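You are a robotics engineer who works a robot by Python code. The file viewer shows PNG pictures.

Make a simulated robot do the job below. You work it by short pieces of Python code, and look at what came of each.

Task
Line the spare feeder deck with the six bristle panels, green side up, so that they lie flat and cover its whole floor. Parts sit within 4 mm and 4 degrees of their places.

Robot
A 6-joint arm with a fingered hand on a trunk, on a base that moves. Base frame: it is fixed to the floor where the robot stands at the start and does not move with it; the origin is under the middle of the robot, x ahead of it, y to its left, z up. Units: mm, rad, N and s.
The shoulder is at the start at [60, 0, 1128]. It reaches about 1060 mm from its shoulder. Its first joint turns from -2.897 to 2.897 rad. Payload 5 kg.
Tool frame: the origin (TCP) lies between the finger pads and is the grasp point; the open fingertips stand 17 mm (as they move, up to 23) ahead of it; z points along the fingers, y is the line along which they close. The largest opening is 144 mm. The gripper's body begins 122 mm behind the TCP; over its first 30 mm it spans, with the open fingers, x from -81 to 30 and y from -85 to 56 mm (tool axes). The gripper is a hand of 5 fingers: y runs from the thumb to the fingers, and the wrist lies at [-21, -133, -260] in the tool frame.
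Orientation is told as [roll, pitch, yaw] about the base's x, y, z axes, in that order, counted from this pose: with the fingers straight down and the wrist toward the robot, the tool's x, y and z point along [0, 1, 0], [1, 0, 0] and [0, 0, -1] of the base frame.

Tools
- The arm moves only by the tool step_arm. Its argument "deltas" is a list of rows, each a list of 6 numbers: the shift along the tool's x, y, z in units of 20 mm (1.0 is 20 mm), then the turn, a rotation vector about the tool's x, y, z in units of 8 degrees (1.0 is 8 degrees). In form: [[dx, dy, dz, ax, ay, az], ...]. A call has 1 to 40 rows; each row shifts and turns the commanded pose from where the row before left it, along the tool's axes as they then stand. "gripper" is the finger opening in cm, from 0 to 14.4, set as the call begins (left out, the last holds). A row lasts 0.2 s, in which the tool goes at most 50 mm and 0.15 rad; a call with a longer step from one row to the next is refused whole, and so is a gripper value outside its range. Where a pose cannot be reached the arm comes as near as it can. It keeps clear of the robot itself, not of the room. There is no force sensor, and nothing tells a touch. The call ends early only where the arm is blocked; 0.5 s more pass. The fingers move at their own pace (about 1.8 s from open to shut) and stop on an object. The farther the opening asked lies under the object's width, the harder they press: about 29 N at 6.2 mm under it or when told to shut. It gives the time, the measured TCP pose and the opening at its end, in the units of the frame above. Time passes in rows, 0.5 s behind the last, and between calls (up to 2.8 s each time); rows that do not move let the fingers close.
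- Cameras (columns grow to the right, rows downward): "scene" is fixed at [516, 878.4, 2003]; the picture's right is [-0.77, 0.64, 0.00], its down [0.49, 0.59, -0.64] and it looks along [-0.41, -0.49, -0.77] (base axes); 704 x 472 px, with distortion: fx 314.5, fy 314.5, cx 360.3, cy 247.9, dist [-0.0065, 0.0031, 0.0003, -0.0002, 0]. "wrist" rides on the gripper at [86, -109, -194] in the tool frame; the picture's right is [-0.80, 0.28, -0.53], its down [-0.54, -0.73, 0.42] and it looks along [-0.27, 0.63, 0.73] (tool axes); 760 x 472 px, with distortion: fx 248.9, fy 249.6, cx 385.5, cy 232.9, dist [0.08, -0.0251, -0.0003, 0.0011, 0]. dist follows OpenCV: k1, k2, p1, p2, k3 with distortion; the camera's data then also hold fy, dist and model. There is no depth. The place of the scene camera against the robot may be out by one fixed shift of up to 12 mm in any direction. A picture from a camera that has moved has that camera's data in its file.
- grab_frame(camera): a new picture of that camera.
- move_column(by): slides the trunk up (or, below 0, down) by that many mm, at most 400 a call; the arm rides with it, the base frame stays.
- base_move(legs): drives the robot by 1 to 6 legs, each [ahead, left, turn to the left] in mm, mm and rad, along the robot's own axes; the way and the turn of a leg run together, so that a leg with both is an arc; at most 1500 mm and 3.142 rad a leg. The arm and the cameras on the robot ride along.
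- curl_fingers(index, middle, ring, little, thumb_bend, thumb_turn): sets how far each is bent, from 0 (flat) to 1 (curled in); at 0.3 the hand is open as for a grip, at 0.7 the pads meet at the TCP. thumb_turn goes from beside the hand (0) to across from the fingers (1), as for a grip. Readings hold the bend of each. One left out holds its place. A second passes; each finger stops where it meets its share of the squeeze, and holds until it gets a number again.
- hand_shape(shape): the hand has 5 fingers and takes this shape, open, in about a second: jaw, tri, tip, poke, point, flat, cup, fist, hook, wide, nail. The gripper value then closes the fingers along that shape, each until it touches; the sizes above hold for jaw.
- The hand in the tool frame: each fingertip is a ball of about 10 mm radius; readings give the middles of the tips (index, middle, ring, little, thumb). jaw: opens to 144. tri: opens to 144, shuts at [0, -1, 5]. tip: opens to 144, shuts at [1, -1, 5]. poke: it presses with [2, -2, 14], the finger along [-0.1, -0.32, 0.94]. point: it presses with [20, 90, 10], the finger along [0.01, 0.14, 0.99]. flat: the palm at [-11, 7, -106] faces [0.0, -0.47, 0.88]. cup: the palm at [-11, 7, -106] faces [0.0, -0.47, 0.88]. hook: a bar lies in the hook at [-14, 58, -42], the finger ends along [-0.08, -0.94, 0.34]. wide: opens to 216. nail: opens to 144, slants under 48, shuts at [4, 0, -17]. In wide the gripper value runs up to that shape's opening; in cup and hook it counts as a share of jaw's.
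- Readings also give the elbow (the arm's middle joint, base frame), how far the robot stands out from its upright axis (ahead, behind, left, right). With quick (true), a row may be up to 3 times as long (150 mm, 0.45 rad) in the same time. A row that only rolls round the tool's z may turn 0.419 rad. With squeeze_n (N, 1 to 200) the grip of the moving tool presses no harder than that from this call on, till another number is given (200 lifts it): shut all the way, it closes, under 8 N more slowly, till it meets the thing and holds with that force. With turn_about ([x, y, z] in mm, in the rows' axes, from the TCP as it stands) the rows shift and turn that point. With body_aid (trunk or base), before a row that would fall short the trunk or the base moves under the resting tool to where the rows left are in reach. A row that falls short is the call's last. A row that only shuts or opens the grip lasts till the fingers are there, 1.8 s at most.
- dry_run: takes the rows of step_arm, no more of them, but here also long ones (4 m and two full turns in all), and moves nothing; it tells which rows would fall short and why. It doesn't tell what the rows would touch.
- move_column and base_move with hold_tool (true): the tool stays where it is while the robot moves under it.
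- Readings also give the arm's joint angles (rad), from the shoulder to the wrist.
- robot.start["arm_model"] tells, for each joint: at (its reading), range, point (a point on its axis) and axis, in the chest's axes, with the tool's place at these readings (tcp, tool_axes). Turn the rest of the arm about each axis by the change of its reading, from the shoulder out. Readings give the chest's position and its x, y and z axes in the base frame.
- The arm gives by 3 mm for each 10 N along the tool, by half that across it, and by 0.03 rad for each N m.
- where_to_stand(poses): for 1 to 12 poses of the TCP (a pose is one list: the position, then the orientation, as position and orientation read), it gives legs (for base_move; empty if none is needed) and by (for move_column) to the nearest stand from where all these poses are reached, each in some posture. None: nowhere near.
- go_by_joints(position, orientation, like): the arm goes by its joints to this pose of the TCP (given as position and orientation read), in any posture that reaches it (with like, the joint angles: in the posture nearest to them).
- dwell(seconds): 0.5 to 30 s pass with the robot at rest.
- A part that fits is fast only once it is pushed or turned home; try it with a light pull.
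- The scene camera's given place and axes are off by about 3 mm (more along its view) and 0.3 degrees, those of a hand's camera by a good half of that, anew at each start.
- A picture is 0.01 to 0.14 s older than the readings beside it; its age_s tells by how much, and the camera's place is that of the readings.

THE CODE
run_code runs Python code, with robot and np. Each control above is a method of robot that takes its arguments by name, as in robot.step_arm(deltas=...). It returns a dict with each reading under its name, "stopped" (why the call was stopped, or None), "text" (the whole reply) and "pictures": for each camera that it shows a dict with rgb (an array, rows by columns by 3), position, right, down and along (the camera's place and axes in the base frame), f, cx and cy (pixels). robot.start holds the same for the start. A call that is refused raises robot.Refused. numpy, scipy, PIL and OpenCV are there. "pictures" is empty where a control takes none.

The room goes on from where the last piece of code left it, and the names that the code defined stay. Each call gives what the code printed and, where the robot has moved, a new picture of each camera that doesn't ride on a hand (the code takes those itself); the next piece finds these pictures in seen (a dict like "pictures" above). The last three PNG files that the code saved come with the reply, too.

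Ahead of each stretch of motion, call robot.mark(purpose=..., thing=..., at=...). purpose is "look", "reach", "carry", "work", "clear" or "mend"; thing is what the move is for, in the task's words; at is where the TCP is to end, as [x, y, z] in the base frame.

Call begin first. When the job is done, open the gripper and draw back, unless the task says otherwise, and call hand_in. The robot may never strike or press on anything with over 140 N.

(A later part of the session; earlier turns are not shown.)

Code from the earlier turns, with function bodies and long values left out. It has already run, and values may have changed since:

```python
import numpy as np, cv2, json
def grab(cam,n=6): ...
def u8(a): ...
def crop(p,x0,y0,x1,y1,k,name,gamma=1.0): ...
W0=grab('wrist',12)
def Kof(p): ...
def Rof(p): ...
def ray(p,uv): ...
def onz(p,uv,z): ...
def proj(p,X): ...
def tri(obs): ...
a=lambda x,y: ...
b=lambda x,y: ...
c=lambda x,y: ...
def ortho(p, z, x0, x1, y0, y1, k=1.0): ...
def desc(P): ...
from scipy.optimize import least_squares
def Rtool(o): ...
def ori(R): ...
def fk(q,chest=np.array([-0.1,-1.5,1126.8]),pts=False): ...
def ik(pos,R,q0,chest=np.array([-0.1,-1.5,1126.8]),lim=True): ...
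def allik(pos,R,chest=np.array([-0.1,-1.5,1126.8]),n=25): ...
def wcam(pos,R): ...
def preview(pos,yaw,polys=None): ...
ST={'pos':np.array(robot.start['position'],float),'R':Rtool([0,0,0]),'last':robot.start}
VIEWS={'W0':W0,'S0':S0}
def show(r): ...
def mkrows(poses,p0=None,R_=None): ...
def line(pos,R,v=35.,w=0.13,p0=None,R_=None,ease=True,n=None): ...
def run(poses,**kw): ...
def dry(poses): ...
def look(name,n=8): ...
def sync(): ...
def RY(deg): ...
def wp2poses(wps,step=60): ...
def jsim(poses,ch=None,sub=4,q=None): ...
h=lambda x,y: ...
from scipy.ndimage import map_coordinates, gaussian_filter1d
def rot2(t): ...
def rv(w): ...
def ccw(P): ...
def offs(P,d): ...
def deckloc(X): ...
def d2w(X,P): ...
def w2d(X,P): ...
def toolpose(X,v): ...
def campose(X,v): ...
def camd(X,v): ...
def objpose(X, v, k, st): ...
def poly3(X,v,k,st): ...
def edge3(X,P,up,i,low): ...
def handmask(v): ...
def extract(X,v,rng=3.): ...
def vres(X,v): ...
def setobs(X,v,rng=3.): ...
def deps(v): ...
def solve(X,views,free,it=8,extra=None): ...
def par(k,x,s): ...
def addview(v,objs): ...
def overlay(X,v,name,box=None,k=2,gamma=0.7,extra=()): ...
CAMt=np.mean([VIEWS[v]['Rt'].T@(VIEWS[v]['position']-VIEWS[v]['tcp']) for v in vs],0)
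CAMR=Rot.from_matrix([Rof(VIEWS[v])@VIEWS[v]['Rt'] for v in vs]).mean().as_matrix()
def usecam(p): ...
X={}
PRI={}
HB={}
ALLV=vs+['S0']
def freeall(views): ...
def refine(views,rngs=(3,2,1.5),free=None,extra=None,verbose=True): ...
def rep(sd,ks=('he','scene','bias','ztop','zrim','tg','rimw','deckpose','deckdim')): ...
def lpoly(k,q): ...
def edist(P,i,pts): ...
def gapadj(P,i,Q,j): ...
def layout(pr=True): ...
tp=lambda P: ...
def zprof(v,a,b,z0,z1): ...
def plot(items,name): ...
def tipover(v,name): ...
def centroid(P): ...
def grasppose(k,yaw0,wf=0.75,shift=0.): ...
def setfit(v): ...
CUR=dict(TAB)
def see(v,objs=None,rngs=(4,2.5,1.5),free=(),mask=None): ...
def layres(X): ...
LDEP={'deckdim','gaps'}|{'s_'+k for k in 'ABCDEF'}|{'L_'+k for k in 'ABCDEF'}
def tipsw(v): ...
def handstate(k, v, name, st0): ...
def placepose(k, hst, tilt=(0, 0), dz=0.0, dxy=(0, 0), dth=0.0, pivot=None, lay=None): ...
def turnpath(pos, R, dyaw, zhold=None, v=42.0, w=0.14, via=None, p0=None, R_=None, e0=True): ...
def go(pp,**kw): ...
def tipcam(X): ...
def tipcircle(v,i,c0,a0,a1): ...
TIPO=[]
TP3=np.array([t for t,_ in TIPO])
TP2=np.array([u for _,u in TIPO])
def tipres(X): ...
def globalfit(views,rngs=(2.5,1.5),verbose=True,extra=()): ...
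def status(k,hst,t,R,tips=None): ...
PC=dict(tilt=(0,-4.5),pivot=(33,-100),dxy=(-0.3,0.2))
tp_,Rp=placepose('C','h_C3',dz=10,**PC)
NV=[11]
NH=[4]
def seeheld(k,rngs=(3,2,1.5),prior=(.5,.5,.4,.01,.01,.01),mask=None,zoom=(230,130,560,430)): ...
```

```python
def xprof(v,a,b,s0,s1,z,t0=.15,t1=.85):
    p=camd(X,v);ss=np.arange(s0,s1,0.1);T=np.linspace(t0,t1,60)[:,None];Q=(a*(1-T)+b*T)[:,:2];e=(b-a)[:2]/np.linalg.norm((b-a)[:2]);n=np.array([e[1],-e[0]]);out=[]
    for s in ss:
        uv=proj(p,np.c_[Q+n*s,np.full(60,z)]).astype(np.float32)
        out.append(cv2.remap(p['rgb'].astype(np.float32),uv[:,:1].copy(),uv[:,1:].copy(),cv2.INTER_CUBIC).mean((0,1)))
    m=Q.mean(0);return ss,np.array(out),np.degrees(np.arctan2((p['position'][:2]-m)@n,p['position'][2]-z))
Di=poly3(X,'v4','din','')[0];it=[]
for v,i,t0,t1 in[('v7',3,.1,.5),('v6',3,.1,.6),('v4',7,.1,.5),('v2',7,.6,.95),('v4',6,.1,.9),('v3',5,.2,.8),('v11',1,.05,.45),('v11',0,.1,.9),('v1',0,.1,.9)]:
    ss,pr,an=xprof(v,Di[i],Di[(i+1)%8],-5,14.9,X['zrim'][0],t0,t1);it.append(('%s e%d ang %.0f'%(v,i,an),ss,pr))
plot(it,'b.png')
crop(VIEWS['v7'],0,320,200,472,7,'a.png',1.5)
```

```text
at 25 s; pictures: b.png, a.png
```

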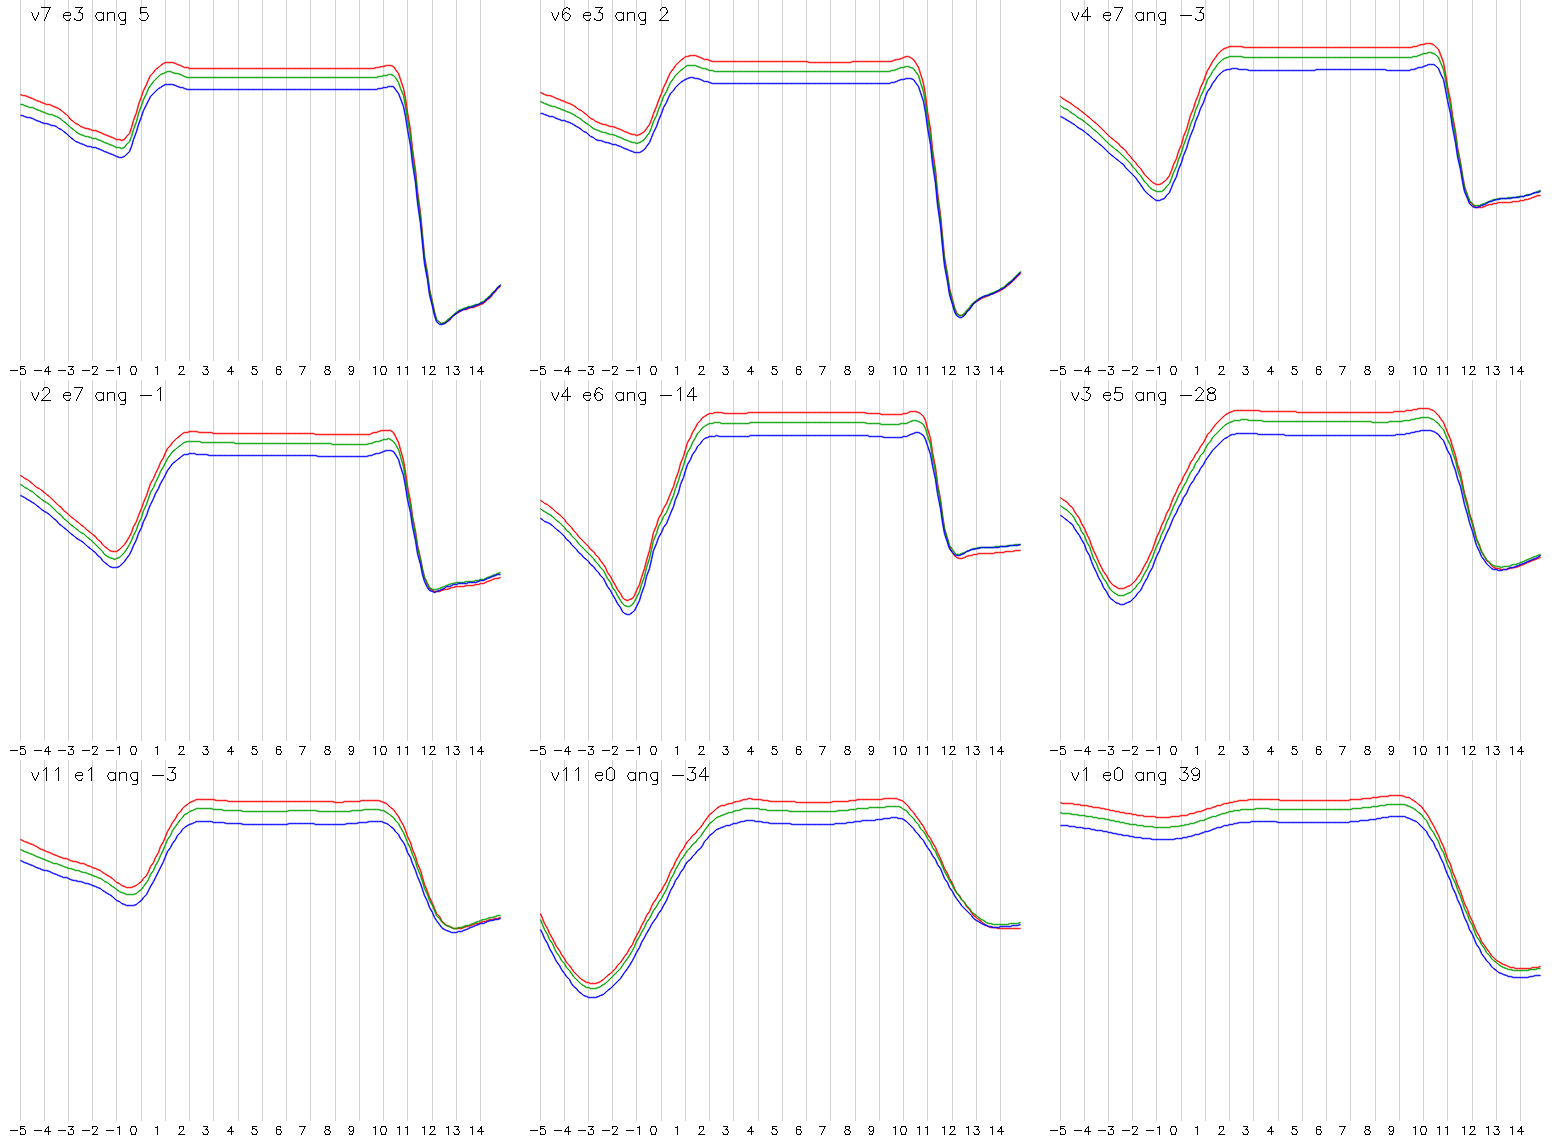

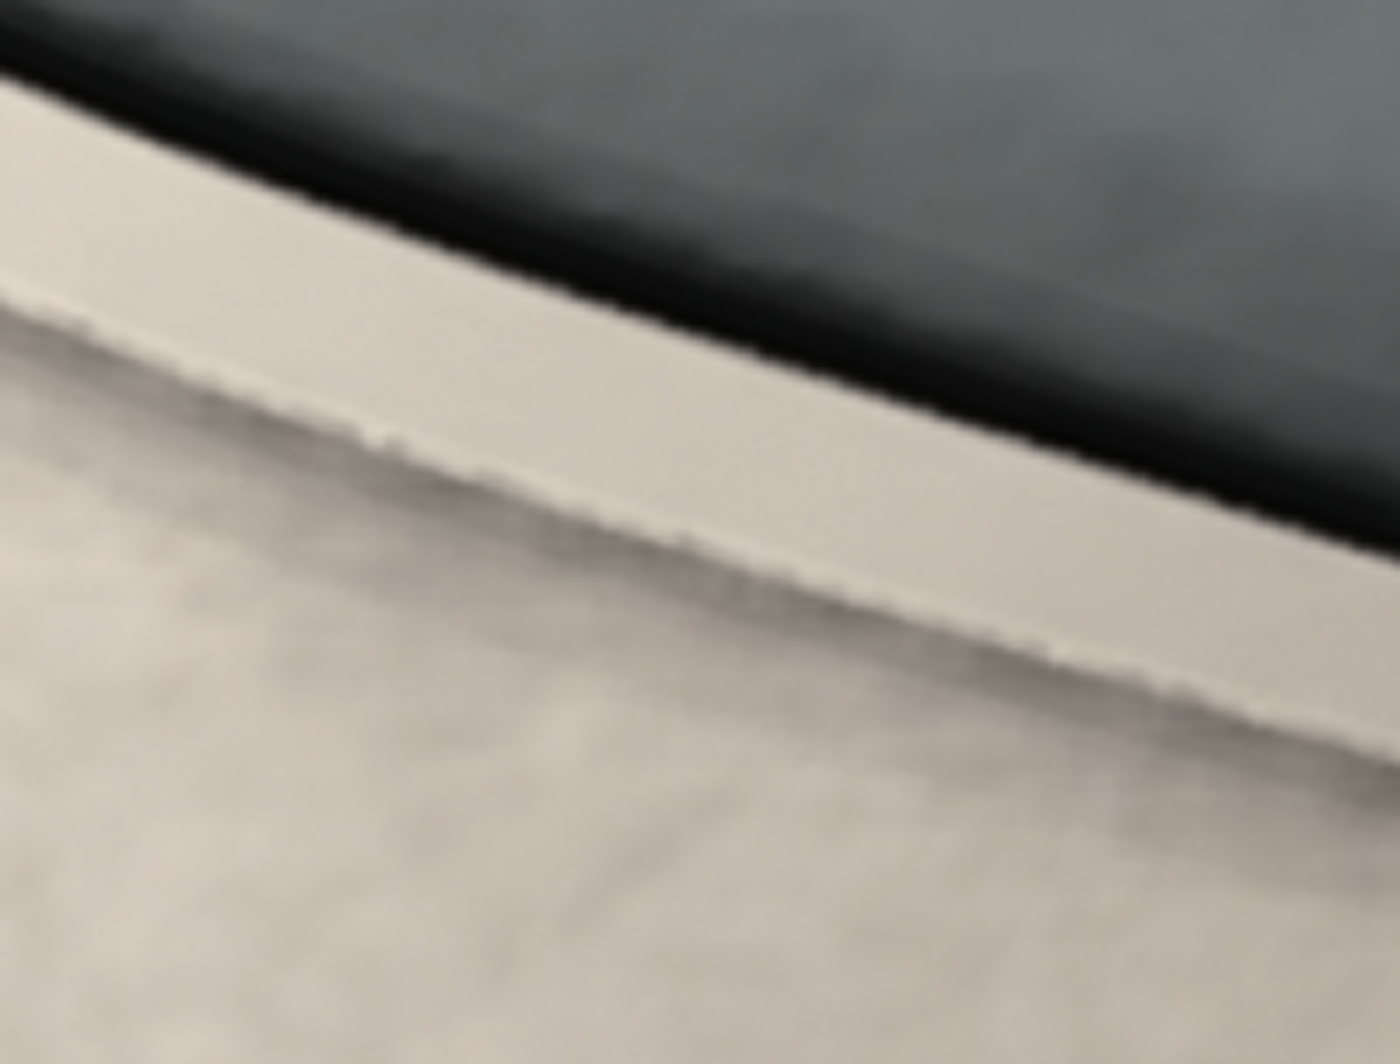

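```python
for v in VIEWS:
    if 'objs' in VIEWS[v]: VIEWS[v]['objs'].pop('din',None)
DK={'dout':''};par('rimw',[12],0.01);X['deckdim'][:2]-=0.7
PRI['h_C4']=(X['h_C4'].copy(),np.array([8,8,8,.02,.02,.05]))
def same(a,b,s=(.4,.4,.3,.008,.008,.008)): return (lambda X:(X[a]-X[b])/np.array(s),{a,b},False)
LINK=[same('h_C1','h_C2'),same('h_C2','h_C3',(.6,.6,.4,.01,.01,.01)),same('h_C3','h_C4')]
sd=globalfit(ALLV,(2,1.5),verbose=False,extra=LINK)
X['zpl'][0]=X['zrim'][0]+5;PRI['zpl']=(X['zpl'].copy(),np.array([2.]))
setfit('v11');status('C','h_C4',ST['pos'],ST['R'])
PC=dict(tilt=(0,-4.3),pivot=(33,-100),dxy=(-0.2,0.0))
tp_,Rp=placepose('C','h_C4',dz=5.8,**PC);print(tp_-ST['pos'],np.degrees(ori(Rp)));status('C','h_C4',tp_,Rp)
```

```text
he [ 2.0774 -3.7719 -2.4864  0.0011 -0.0026  0.0008] +- [0.4012 0.479  0.6957 0.0011 0.0008 0.0014]
bias [ 0.   -0.08  0.26  0.01] +- [0.15 0.08 0.06 0.08]
tg [7.3] +- [0.17]
ztop [881.7] +- [0.8]
zrim [866.95] +- [0.77]
zpl [871.53] +- [2.]
rimw [12.] +- [0.01]
deckpose [ 414.0425 -112.7851   -0.0477] +- [0.4397 0.4371 0.0015]
deckdim [100.09 170.1   49.85  20.18  41.9   30.19] +- [0.2  0.3  0.18 0.18 0.21 0.2 ]
gaps [0.76 1.15] +- [0.43 0.47]
lay rms 0.02639294651902912
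  bottom corners (deck xy | off nominal | over floor)
[[  29.44 -168.54   -0.41    0.86    8.26]
 [  78.95 -168.44   -0.59    0.91   12.49]
 [  98.68 -148.59   -0.69    0.94   14.23]
 [  98.38   20.68   -0.92    0.94   14.64]
 [  34.97   40.13   -0.72    0.86    9.28]]
  tips deck xy, bottom over floor [[22.7, -79.2, 3.4], [23.5, -54.3, 4.0], [106.5, -68.2, 11.5]]
[ 0.45 -0.89 -3.28] [  0.66   4.65 175.31]
  bottom corners (deck xy | off nominal | over floor)
[[  29.66 -169.4    -0.19   -0.      5.56]
 [  79.21 -169.36   -0.33   -0.      9.29]
 [  98.98 -149.53   -0.39   -0.     10.78]
 [  98.91   19.74   -0.39    0.     10.77]
 [  35.48   39.27   -0.21    0.      6.  ]]
  tips deck xy, bottom over floor [[23.1, -80.0, 0.6], [23.9, -55.1, 1.1], [107.0, -69.1, 7.8]]
at 25 s; pictures: none, as the robot has not moved
```

```python
PC=dict(tilt=(0,-4.3),pivot=(33,-100),dxy=(-0.5,0.3))
tp_,Rp=placepose('C','h_C4',dz=5.8,**PC)
r=run([(tp_,Rp)]*2)
v=seeheld('C')
```

```text
t 25.1 stop None pos [472.7, -185.4, 881.0] ori [0.015, 0.083, 3.062] gap 60.0
  q [0.311, 0.319, 0.0, 1.559, -0.963, 2.276, 2.098] chest [0.2, -0.4, 914.6] base [-0.3, 1.5, -0.001]
  tips [[12.7, 39.1, 6.0], [-12.2, 39.1, 5.2], [-35.9, -6.9, -93.2], [-52.3, -8.3, -100.1], [-1.0, -44.8, 3.9]] bend [0.54, 0.54, 1.0, 1.0, 0.53, 1.0]
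  cmd [ 472.43 -183.92  879.03] err [ 0.27 -1.48  1.97] rot err deg [-0.21 -0.09  0.11]
v12 47 med 0.05 rms 0.11 [-0.67 -0.1  -0.64 -0.06  0.03  0.02]
v12 h_C5 [18.19 -5.94 -0.63] [-0.25 -0.73 -0.54]
  tool [ 472.93 -184.24  880.71] [  0.9   4.8 175.4]
  bottom corners (deck xy | off nominal | over floor)
[[  30.13 -169.51    0.28   -0.11    7.51]
 [  79.66 -169.35    0.12    0.01   11.43]
 [  99.39 -149.48    0.02    0.05   12.92]
 [  98.97   19.79   -0.33    0.05   12.2 ]
 [  35.52   39.17   -0.17   -0.1     7.1 ]]
  tips deck xy, bottom over floor [[23.4, -80.1, 2.2], [24.1, -55.2, 2.6], [107.2, -69.1, 9.6]]
at 25 s; pictures: scene, v12.png, o.png
```

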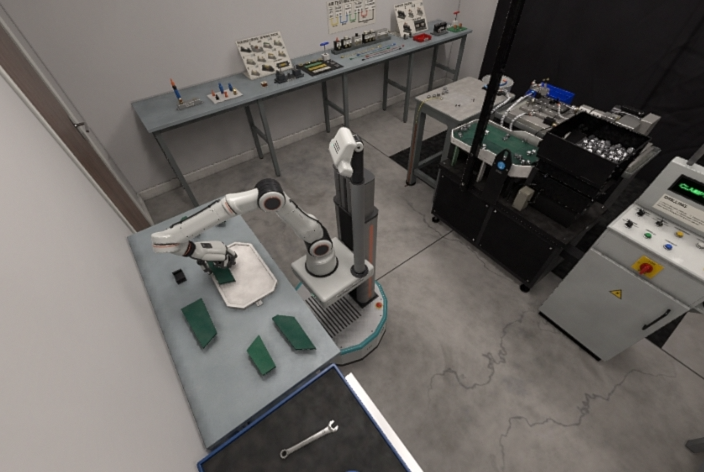

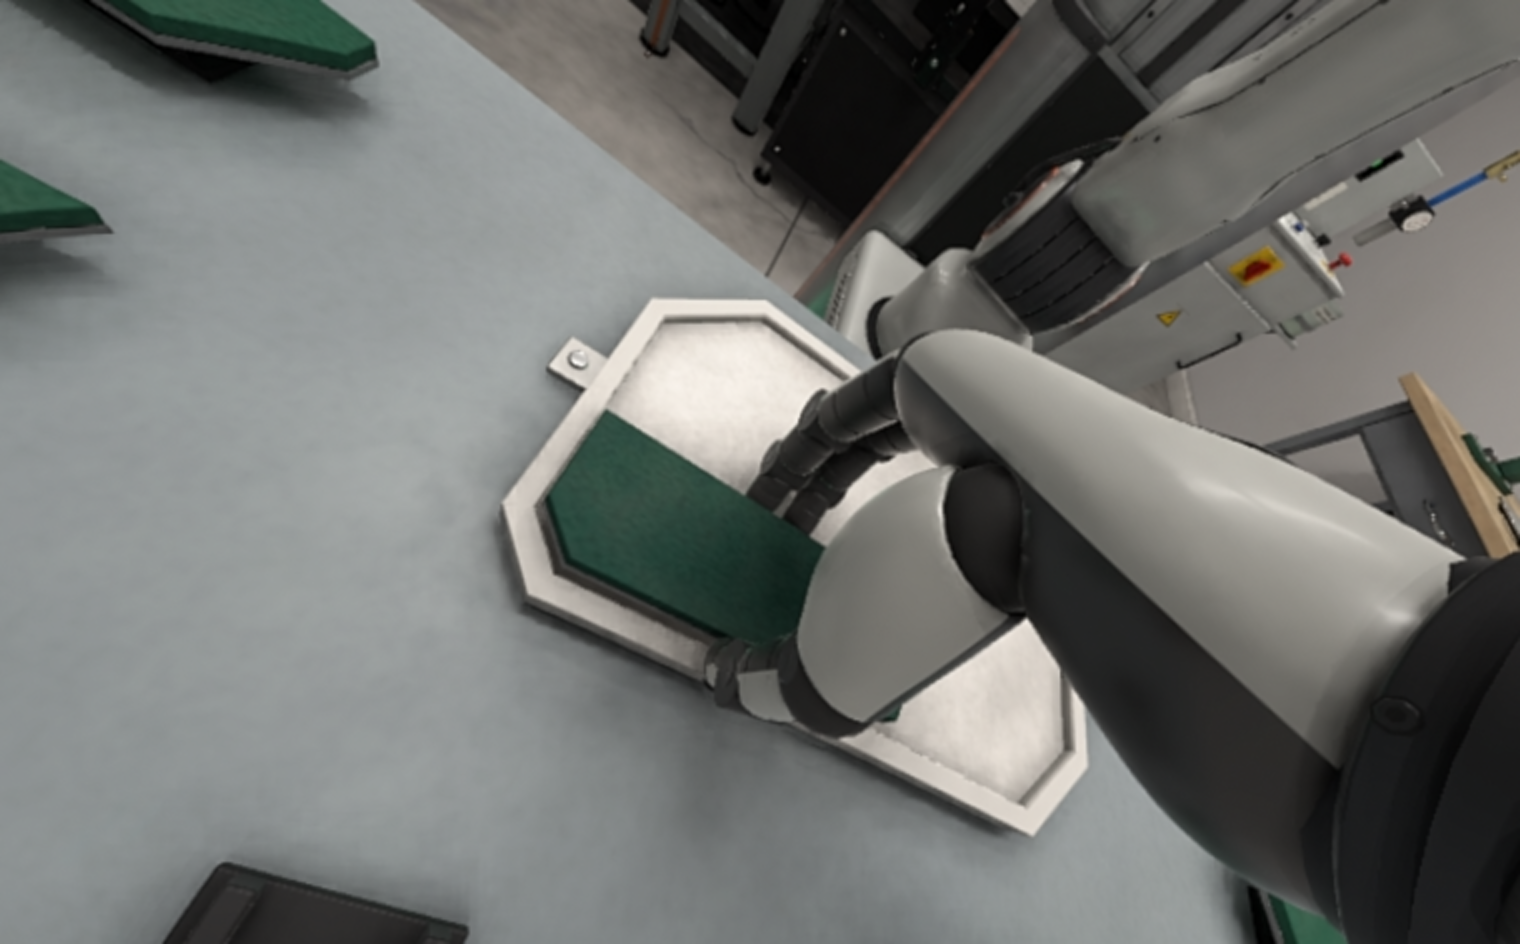

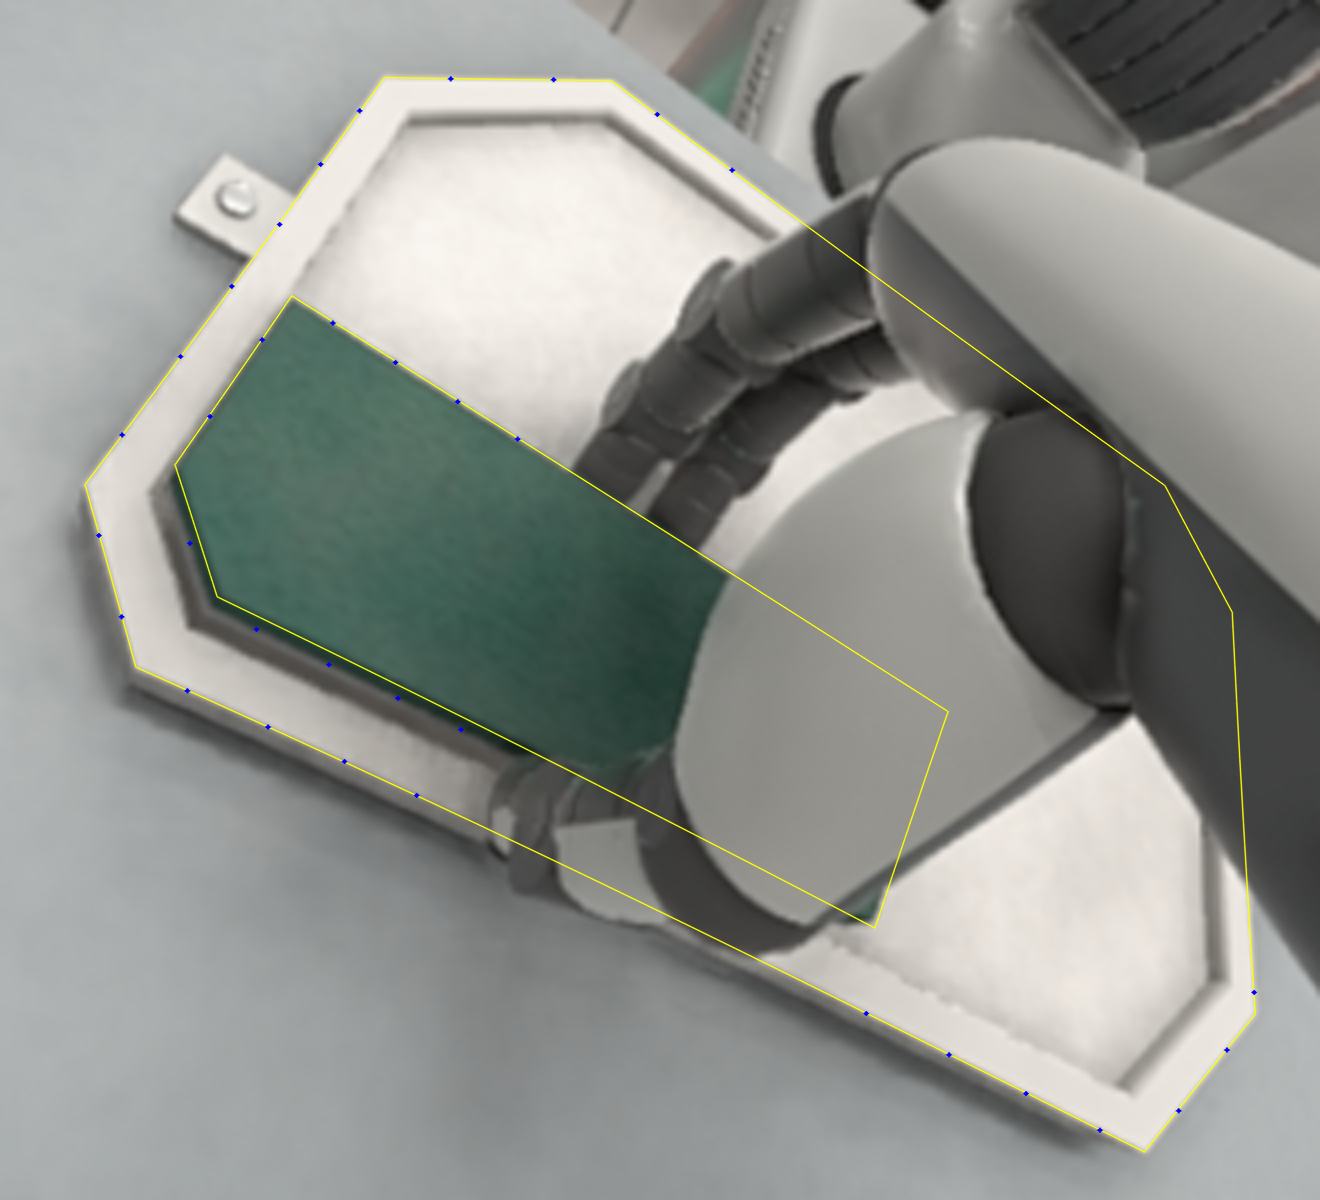

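```python
robot.mark(purpose='clear',thing='bristle panel C',at=[float(x) for x in ST['pos']])
r=run([(ST['pos'].copy(),ST['R'])]*2,gripper=7.4)
NP=[1]
def nomw(k):
    q=X['L_'+k];return np.r_[d2w(X,q[:2]),q[2]+X['deckpose'][2]]
def pstatus(k,v=None):
    v=v or ALLV[-1];P=poly3(X,v,k,CUR[k])[0];N=lpoly(k,X['L_'+k]);D=w2d(X,P)
    e=D[1]-D[0];n=N[1]-N[0]
    print(' ',k,'centre off',centroid(D)-centroid(N),'turn %.2f'%np.degrees(np.arctan2(n[0]*e[1]-n[1]*e[0],n@e)),'corner offs',(D-N).round(1).tolist(),'z',(P[:,2]-X['zrim'][0]).round(1))
def seeplaced(ks,rngs=(4,2.5,1.5),flat=True,zoom=(230,130,560,430),init=None,mask=None):
    v='v%d'%NV[0];NV[0]+=1;fr=[]
    for k in ks:
        old=CUR[k]
        q=X[old][[0,1,-1]].copy() if old[0] in 'pf' else nomw(k)
        if init and k in init: q=init[k]
        new=('p_' if flat else 'f_')+'%s%d'%(k,NP[0]);NP[0]+=1
        if flat: par(new,q,[5,5,.1])
        else: par(new,[q[0],q[1],X['zpl'][0],0,0,q[2]],[5,5,5,.1,.1,.1])
        CUR[k]=new;fr.append(new)
    see(v,rngs=rngs,free=fr,mask=mask);ALLV.append(v);setfit(v);print(v,'tool',ST['pos'],np.degrees(ori(ST['R'])))
    for k in ks: pstatus(k,v)
    T=tipsw(v);print('  tips deck xy, bottom over floor',np.c_[w2d(X,T),T[:,2]-[9.5,9.5,11]-X['zpl'][0]+12].round(1).tolist())
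    overlay(X,v,'o.png',box=zoom,k=4);return v
v=seeplaced('C')
```

```text
t 26.8 stop None pos [472.3, -185.5, 881.2] ori [0.017, 0.077, 3.063] gap 76.2
  q [0.311, 0.325, 0.0, 1.553, -0.972, 2.286, 2.087] chest [0.1, -0.4, 914.6] base [-0.3, 1.5, -0.001]
  tips [[12.8, 50.7, 5.8], [-12.7, 48.9, 4.9], [-36.3, -10.4, -79.6], [-52.0, -10.8, -89.0], [-0.6, -47.8, 3.5]] bend [0.48, 0.49, 0.95, 0.97, 0.49, 1.0]
  cmd [ 472.93 -184.24  880.71] err [-0.63 -1.26  0.49] rot err deg [-0.05  0.4   0.1 ]
v13 49 med 0.08 rms 0.30 [ 0.29 -0.5   0.46  0.02 -0.02  0.08]
v13 tool [ 472.91 -185.07  881.06] [  0.9    4.43 175.5 ]
  C centre off [ 0.78 -1.95] turn -0.05 corner offs [[0.7, -1.9], [0.7, -2.0], [0.7, -2.0], [0.9, -2.0], [0.9, -1.9]] z [5. 5. 5. 5. 5.]
  tips deck xy, bottom over floor [[11.8, -80.7, 2.1], [14.3, -55.3, 2.8], [110.2, -70.3, 10.3]]
at 27 s; pictures: scene, v13.png, o.png
```

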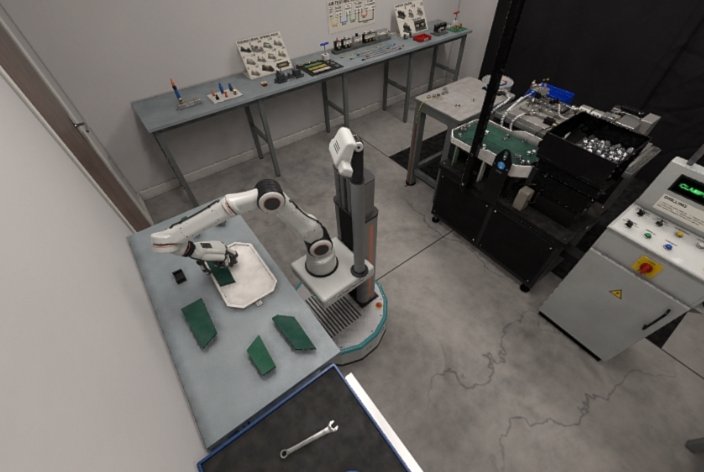

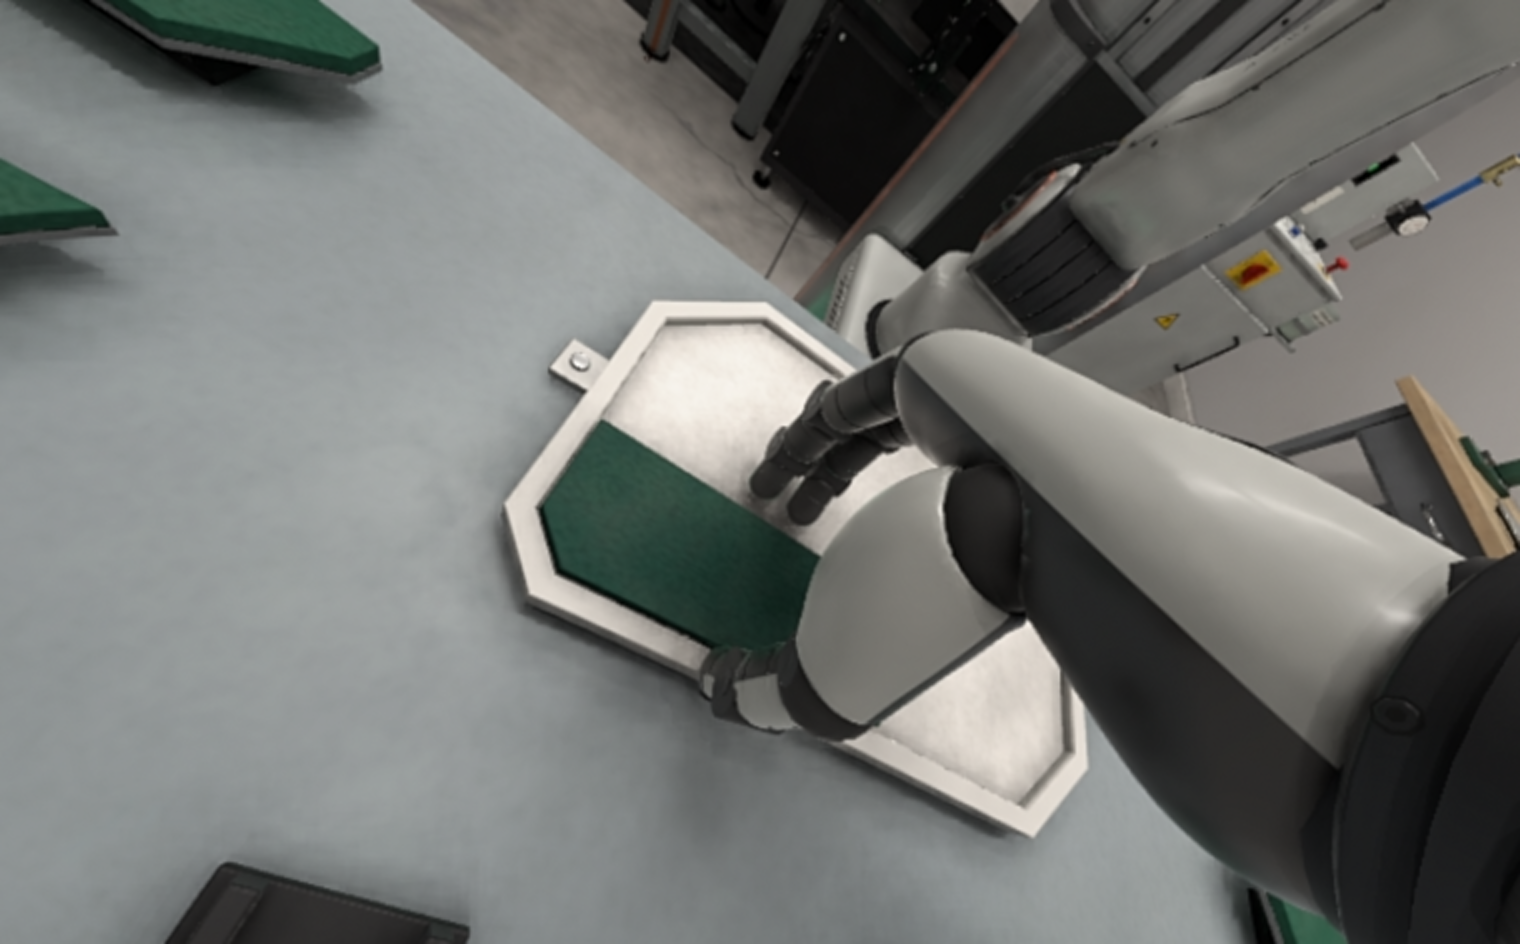

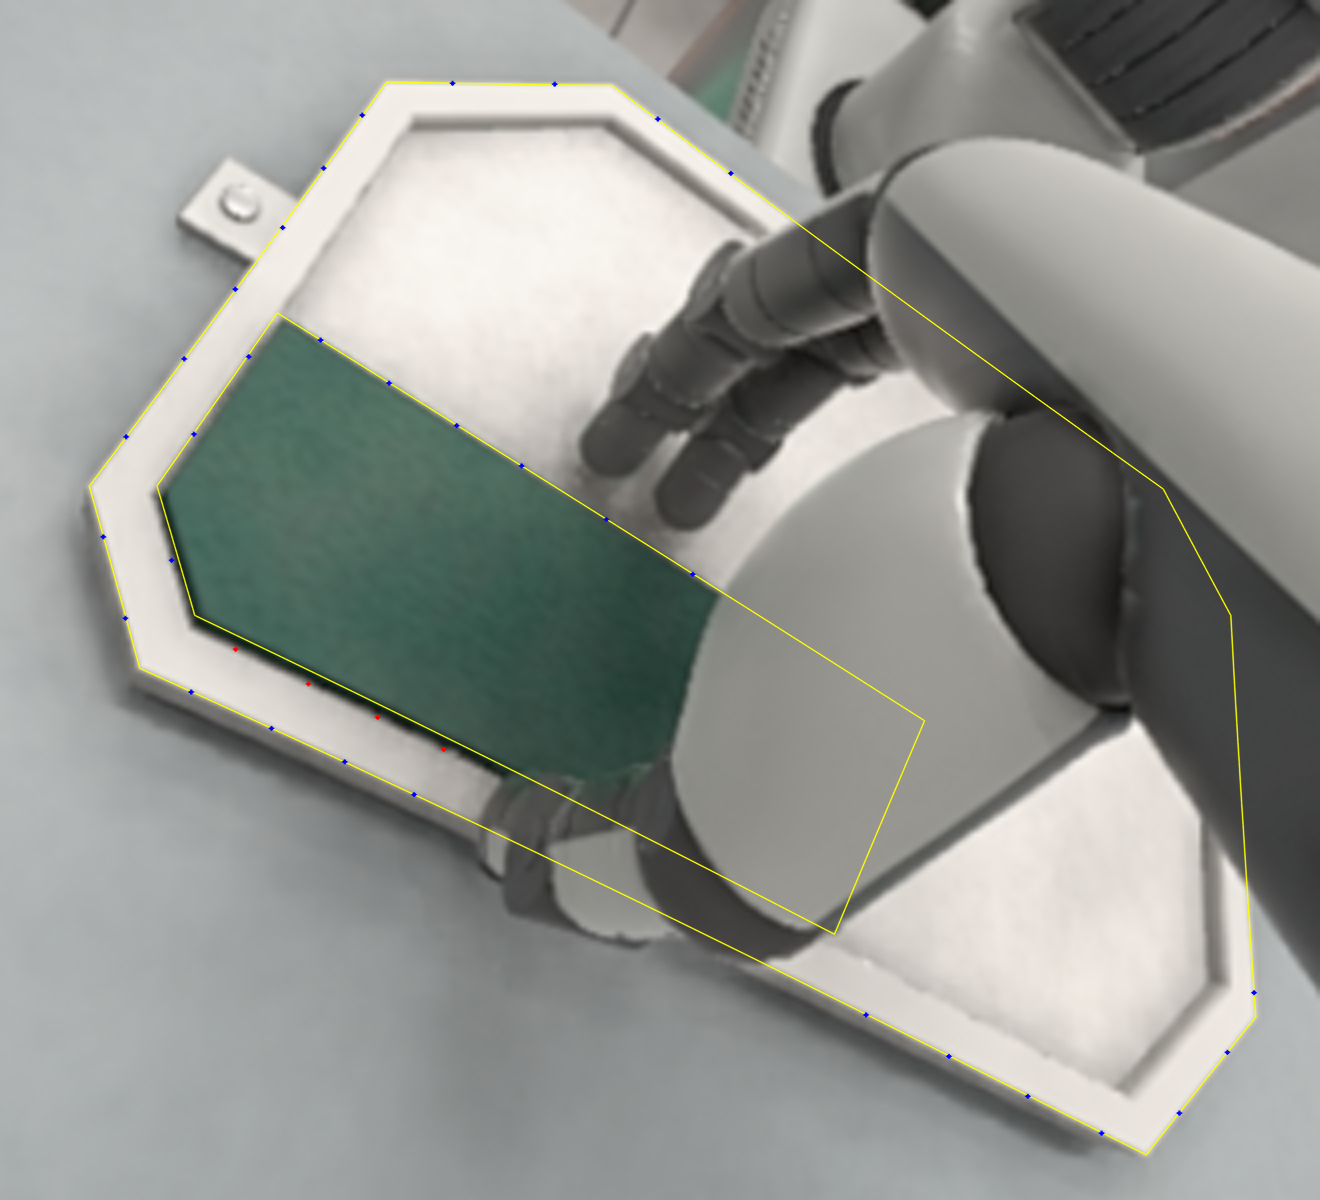

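```python
def nompoly(k,z=None): return np.c_[d2w(X,lpoly(k,X['L_'+k])),np.full(len(X['s_'+k])//2,X['zpl'][0] if z is None else z)]
def profs(v,specs,name='b.png',s0=-6,s1=8):
    it=[]
    for k,i,t0,t1 in specs:
        P=nompoly(k);ss,pr,an=xprof(v,P[i],P[(i+1)%len(P)],s0,s1,X['zpl'][0],t0,t1)
        pr=np.c_[pr[:,0],pr[:,1],100+3*(pr[:,1]-pr[:,0])];it.append(('%s %s e%d ang %.0f'%(v,k,i,an),ss,pr))
    plot(it,name)
profs('v13',[('C',0,.1,.45),('C',0,.55,.9),('C',1,.2,.8),('C',2,.05,.3),('C',4,.75,.95),('C',4,.5,.7)])
crop(VIEWS['v13'],245,190,375,340,8,'a.png',0.6)
```

```text
at 27 s; pictures: b.png, a.png
```

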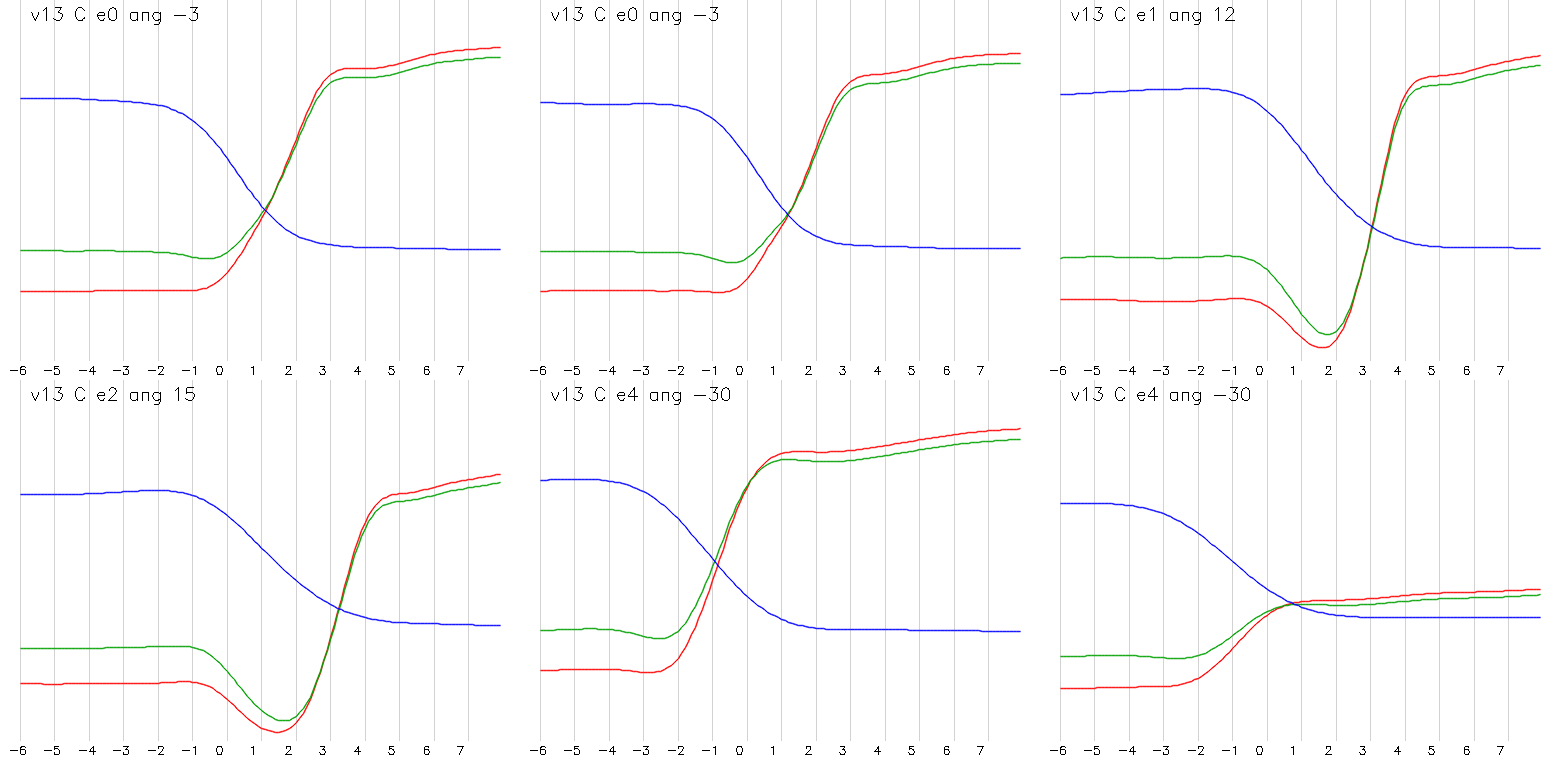

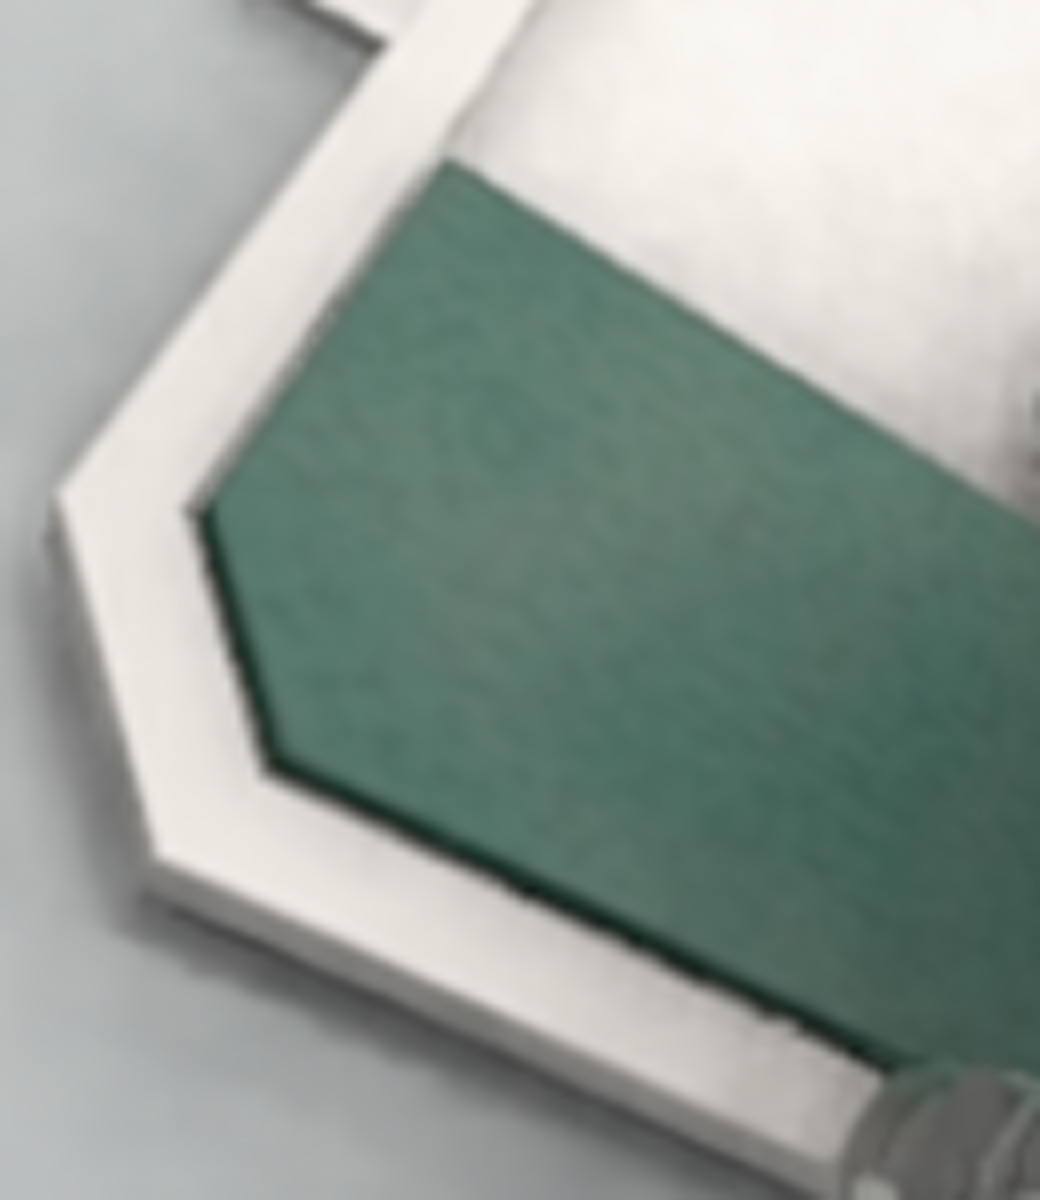

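```python
src=open('ba.py').read()
src=src.replace("low=(not isd) and no@(p['position']-a)>0","near=no@(p['position']-a)/max(up@(p['position']-a),1);plc=(not isd) and st[0] in 'pf';low=(not isd) and near>0 and not plc")
src=src.replace("ii=np.clip(np.round(np.nan_to_num(uv+nn*2.5)),0,[W-1,H-1]).astype(int);ok&=nb[ii[:,1],ii[:,0]]==0","ii=np.clip(np.round(np.nan_to_num(uv+nn*4.5)),0,[W-1,H-1]).astype(int);isnb=nb[ii[:,1],ii[:,0]]>0\n            if not plc: ok&=~isnb")
src=src.replace("                        y=pr[:,0]-ins[0]/ins[1]*pr[:,1]\n","                        y=pr[:,0]-ins[0]/ins[1]*pr[:,1]\n                        if plc: y=-pr[:,1] if (near>0.17 or isnb[g].mean()>0.5) else pr[:,0]-pr[:,1]\n")
open('ba.py','w').write(src);exec(src)
sd=refine(['v13'],(3,2,1.5),free=['v_v13',CUR['C']]);pstatus('C','v13');setfit('v13')
g,yw,wd=grasppose('A',-180);print(g,yw,wd)
robot.mark(purpose='reach',thing='bristle panel A',at=[g[0],g[1],X['ztop'][0]+2.5])
p0=ST['pos'].copy()
pp=[(p0+[0,0,8],ST['R']),(p0+[0,0,24],ST['R'])]
pp+=turnpath([g[0]+3,g[1]+8,920],RY(yw),0,via=[p0+[-10,-25,65],(g[0]+20,g[1]+70,935)],p0=pp[-1][0],R_=pp[-1][1],e0=False)+[(np.array([g[0]+3,g[1]+8,920]),RY(yw))]
r=go(pp,gripper=8.2)
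def seeopen(zoom=None):
    v='v%d'%NV[0];NV[0]+=1;see(v);ALLV.append(v);setfit(v);print(v,'tool',ST['pos'],np.degrees(ori(ST['R'])))
    overlay(X,v,'o.png',box=zoom,k=4 if zoom else 2);return v
v=seeopen()
```

```text
v13 49 med 0.05 rms 0.11 [ 0.31 -0.48  0.53  0.02 -0.02  0.09]
  C centre off [ 0.76 -0.52] turn -0.09 corner offs [[0.6, -0.5], [0.6, -0.5], [0.6, -0.6], [0.9, -0.6], [0.9, -0.5]] z [5. 5. 5. 5. 5.]
[ 350.43 -522.8 ] -183.91814990043957 62.223323012118954
t 30.4 stop None pos [353.2, -515.7, 917.3] ori [-0.006, 0.005, 3.07] gap 81.4
  q [0.871, 0.663, 0.0, 0.981, -1.477, 2.524, 1.267] chest [0.8, -1.1, 915.5] base [-0.3, 1.5, -0.001]
  tips [[12.8, 50.7, 5.8], [-12.7, 51.1, 5.6], [-36.3, -10.4, -79.6], [-51.2, -11.9, -87.8], [-0.1, -52.6, 3.3]] bend [0.47, 0.47, 0.95, 0.96, 0.47, 1.0]
  cmd [ 353.43 -514.8   920.  ] err [-0.23 -0.9  -2.7 ] rot err deg [ 0.32 -0.31 -0.18]
v14 28 med 0.14 rms 0.19 [-1.34 -0.2  -2.09  0.02  0.04  0.1 ]
v14 tool [ 352.79 -515.12  915.87] [ -0.4    0.15 175.82]
at 30 s; pictures: scene, v14.png, o.png
```

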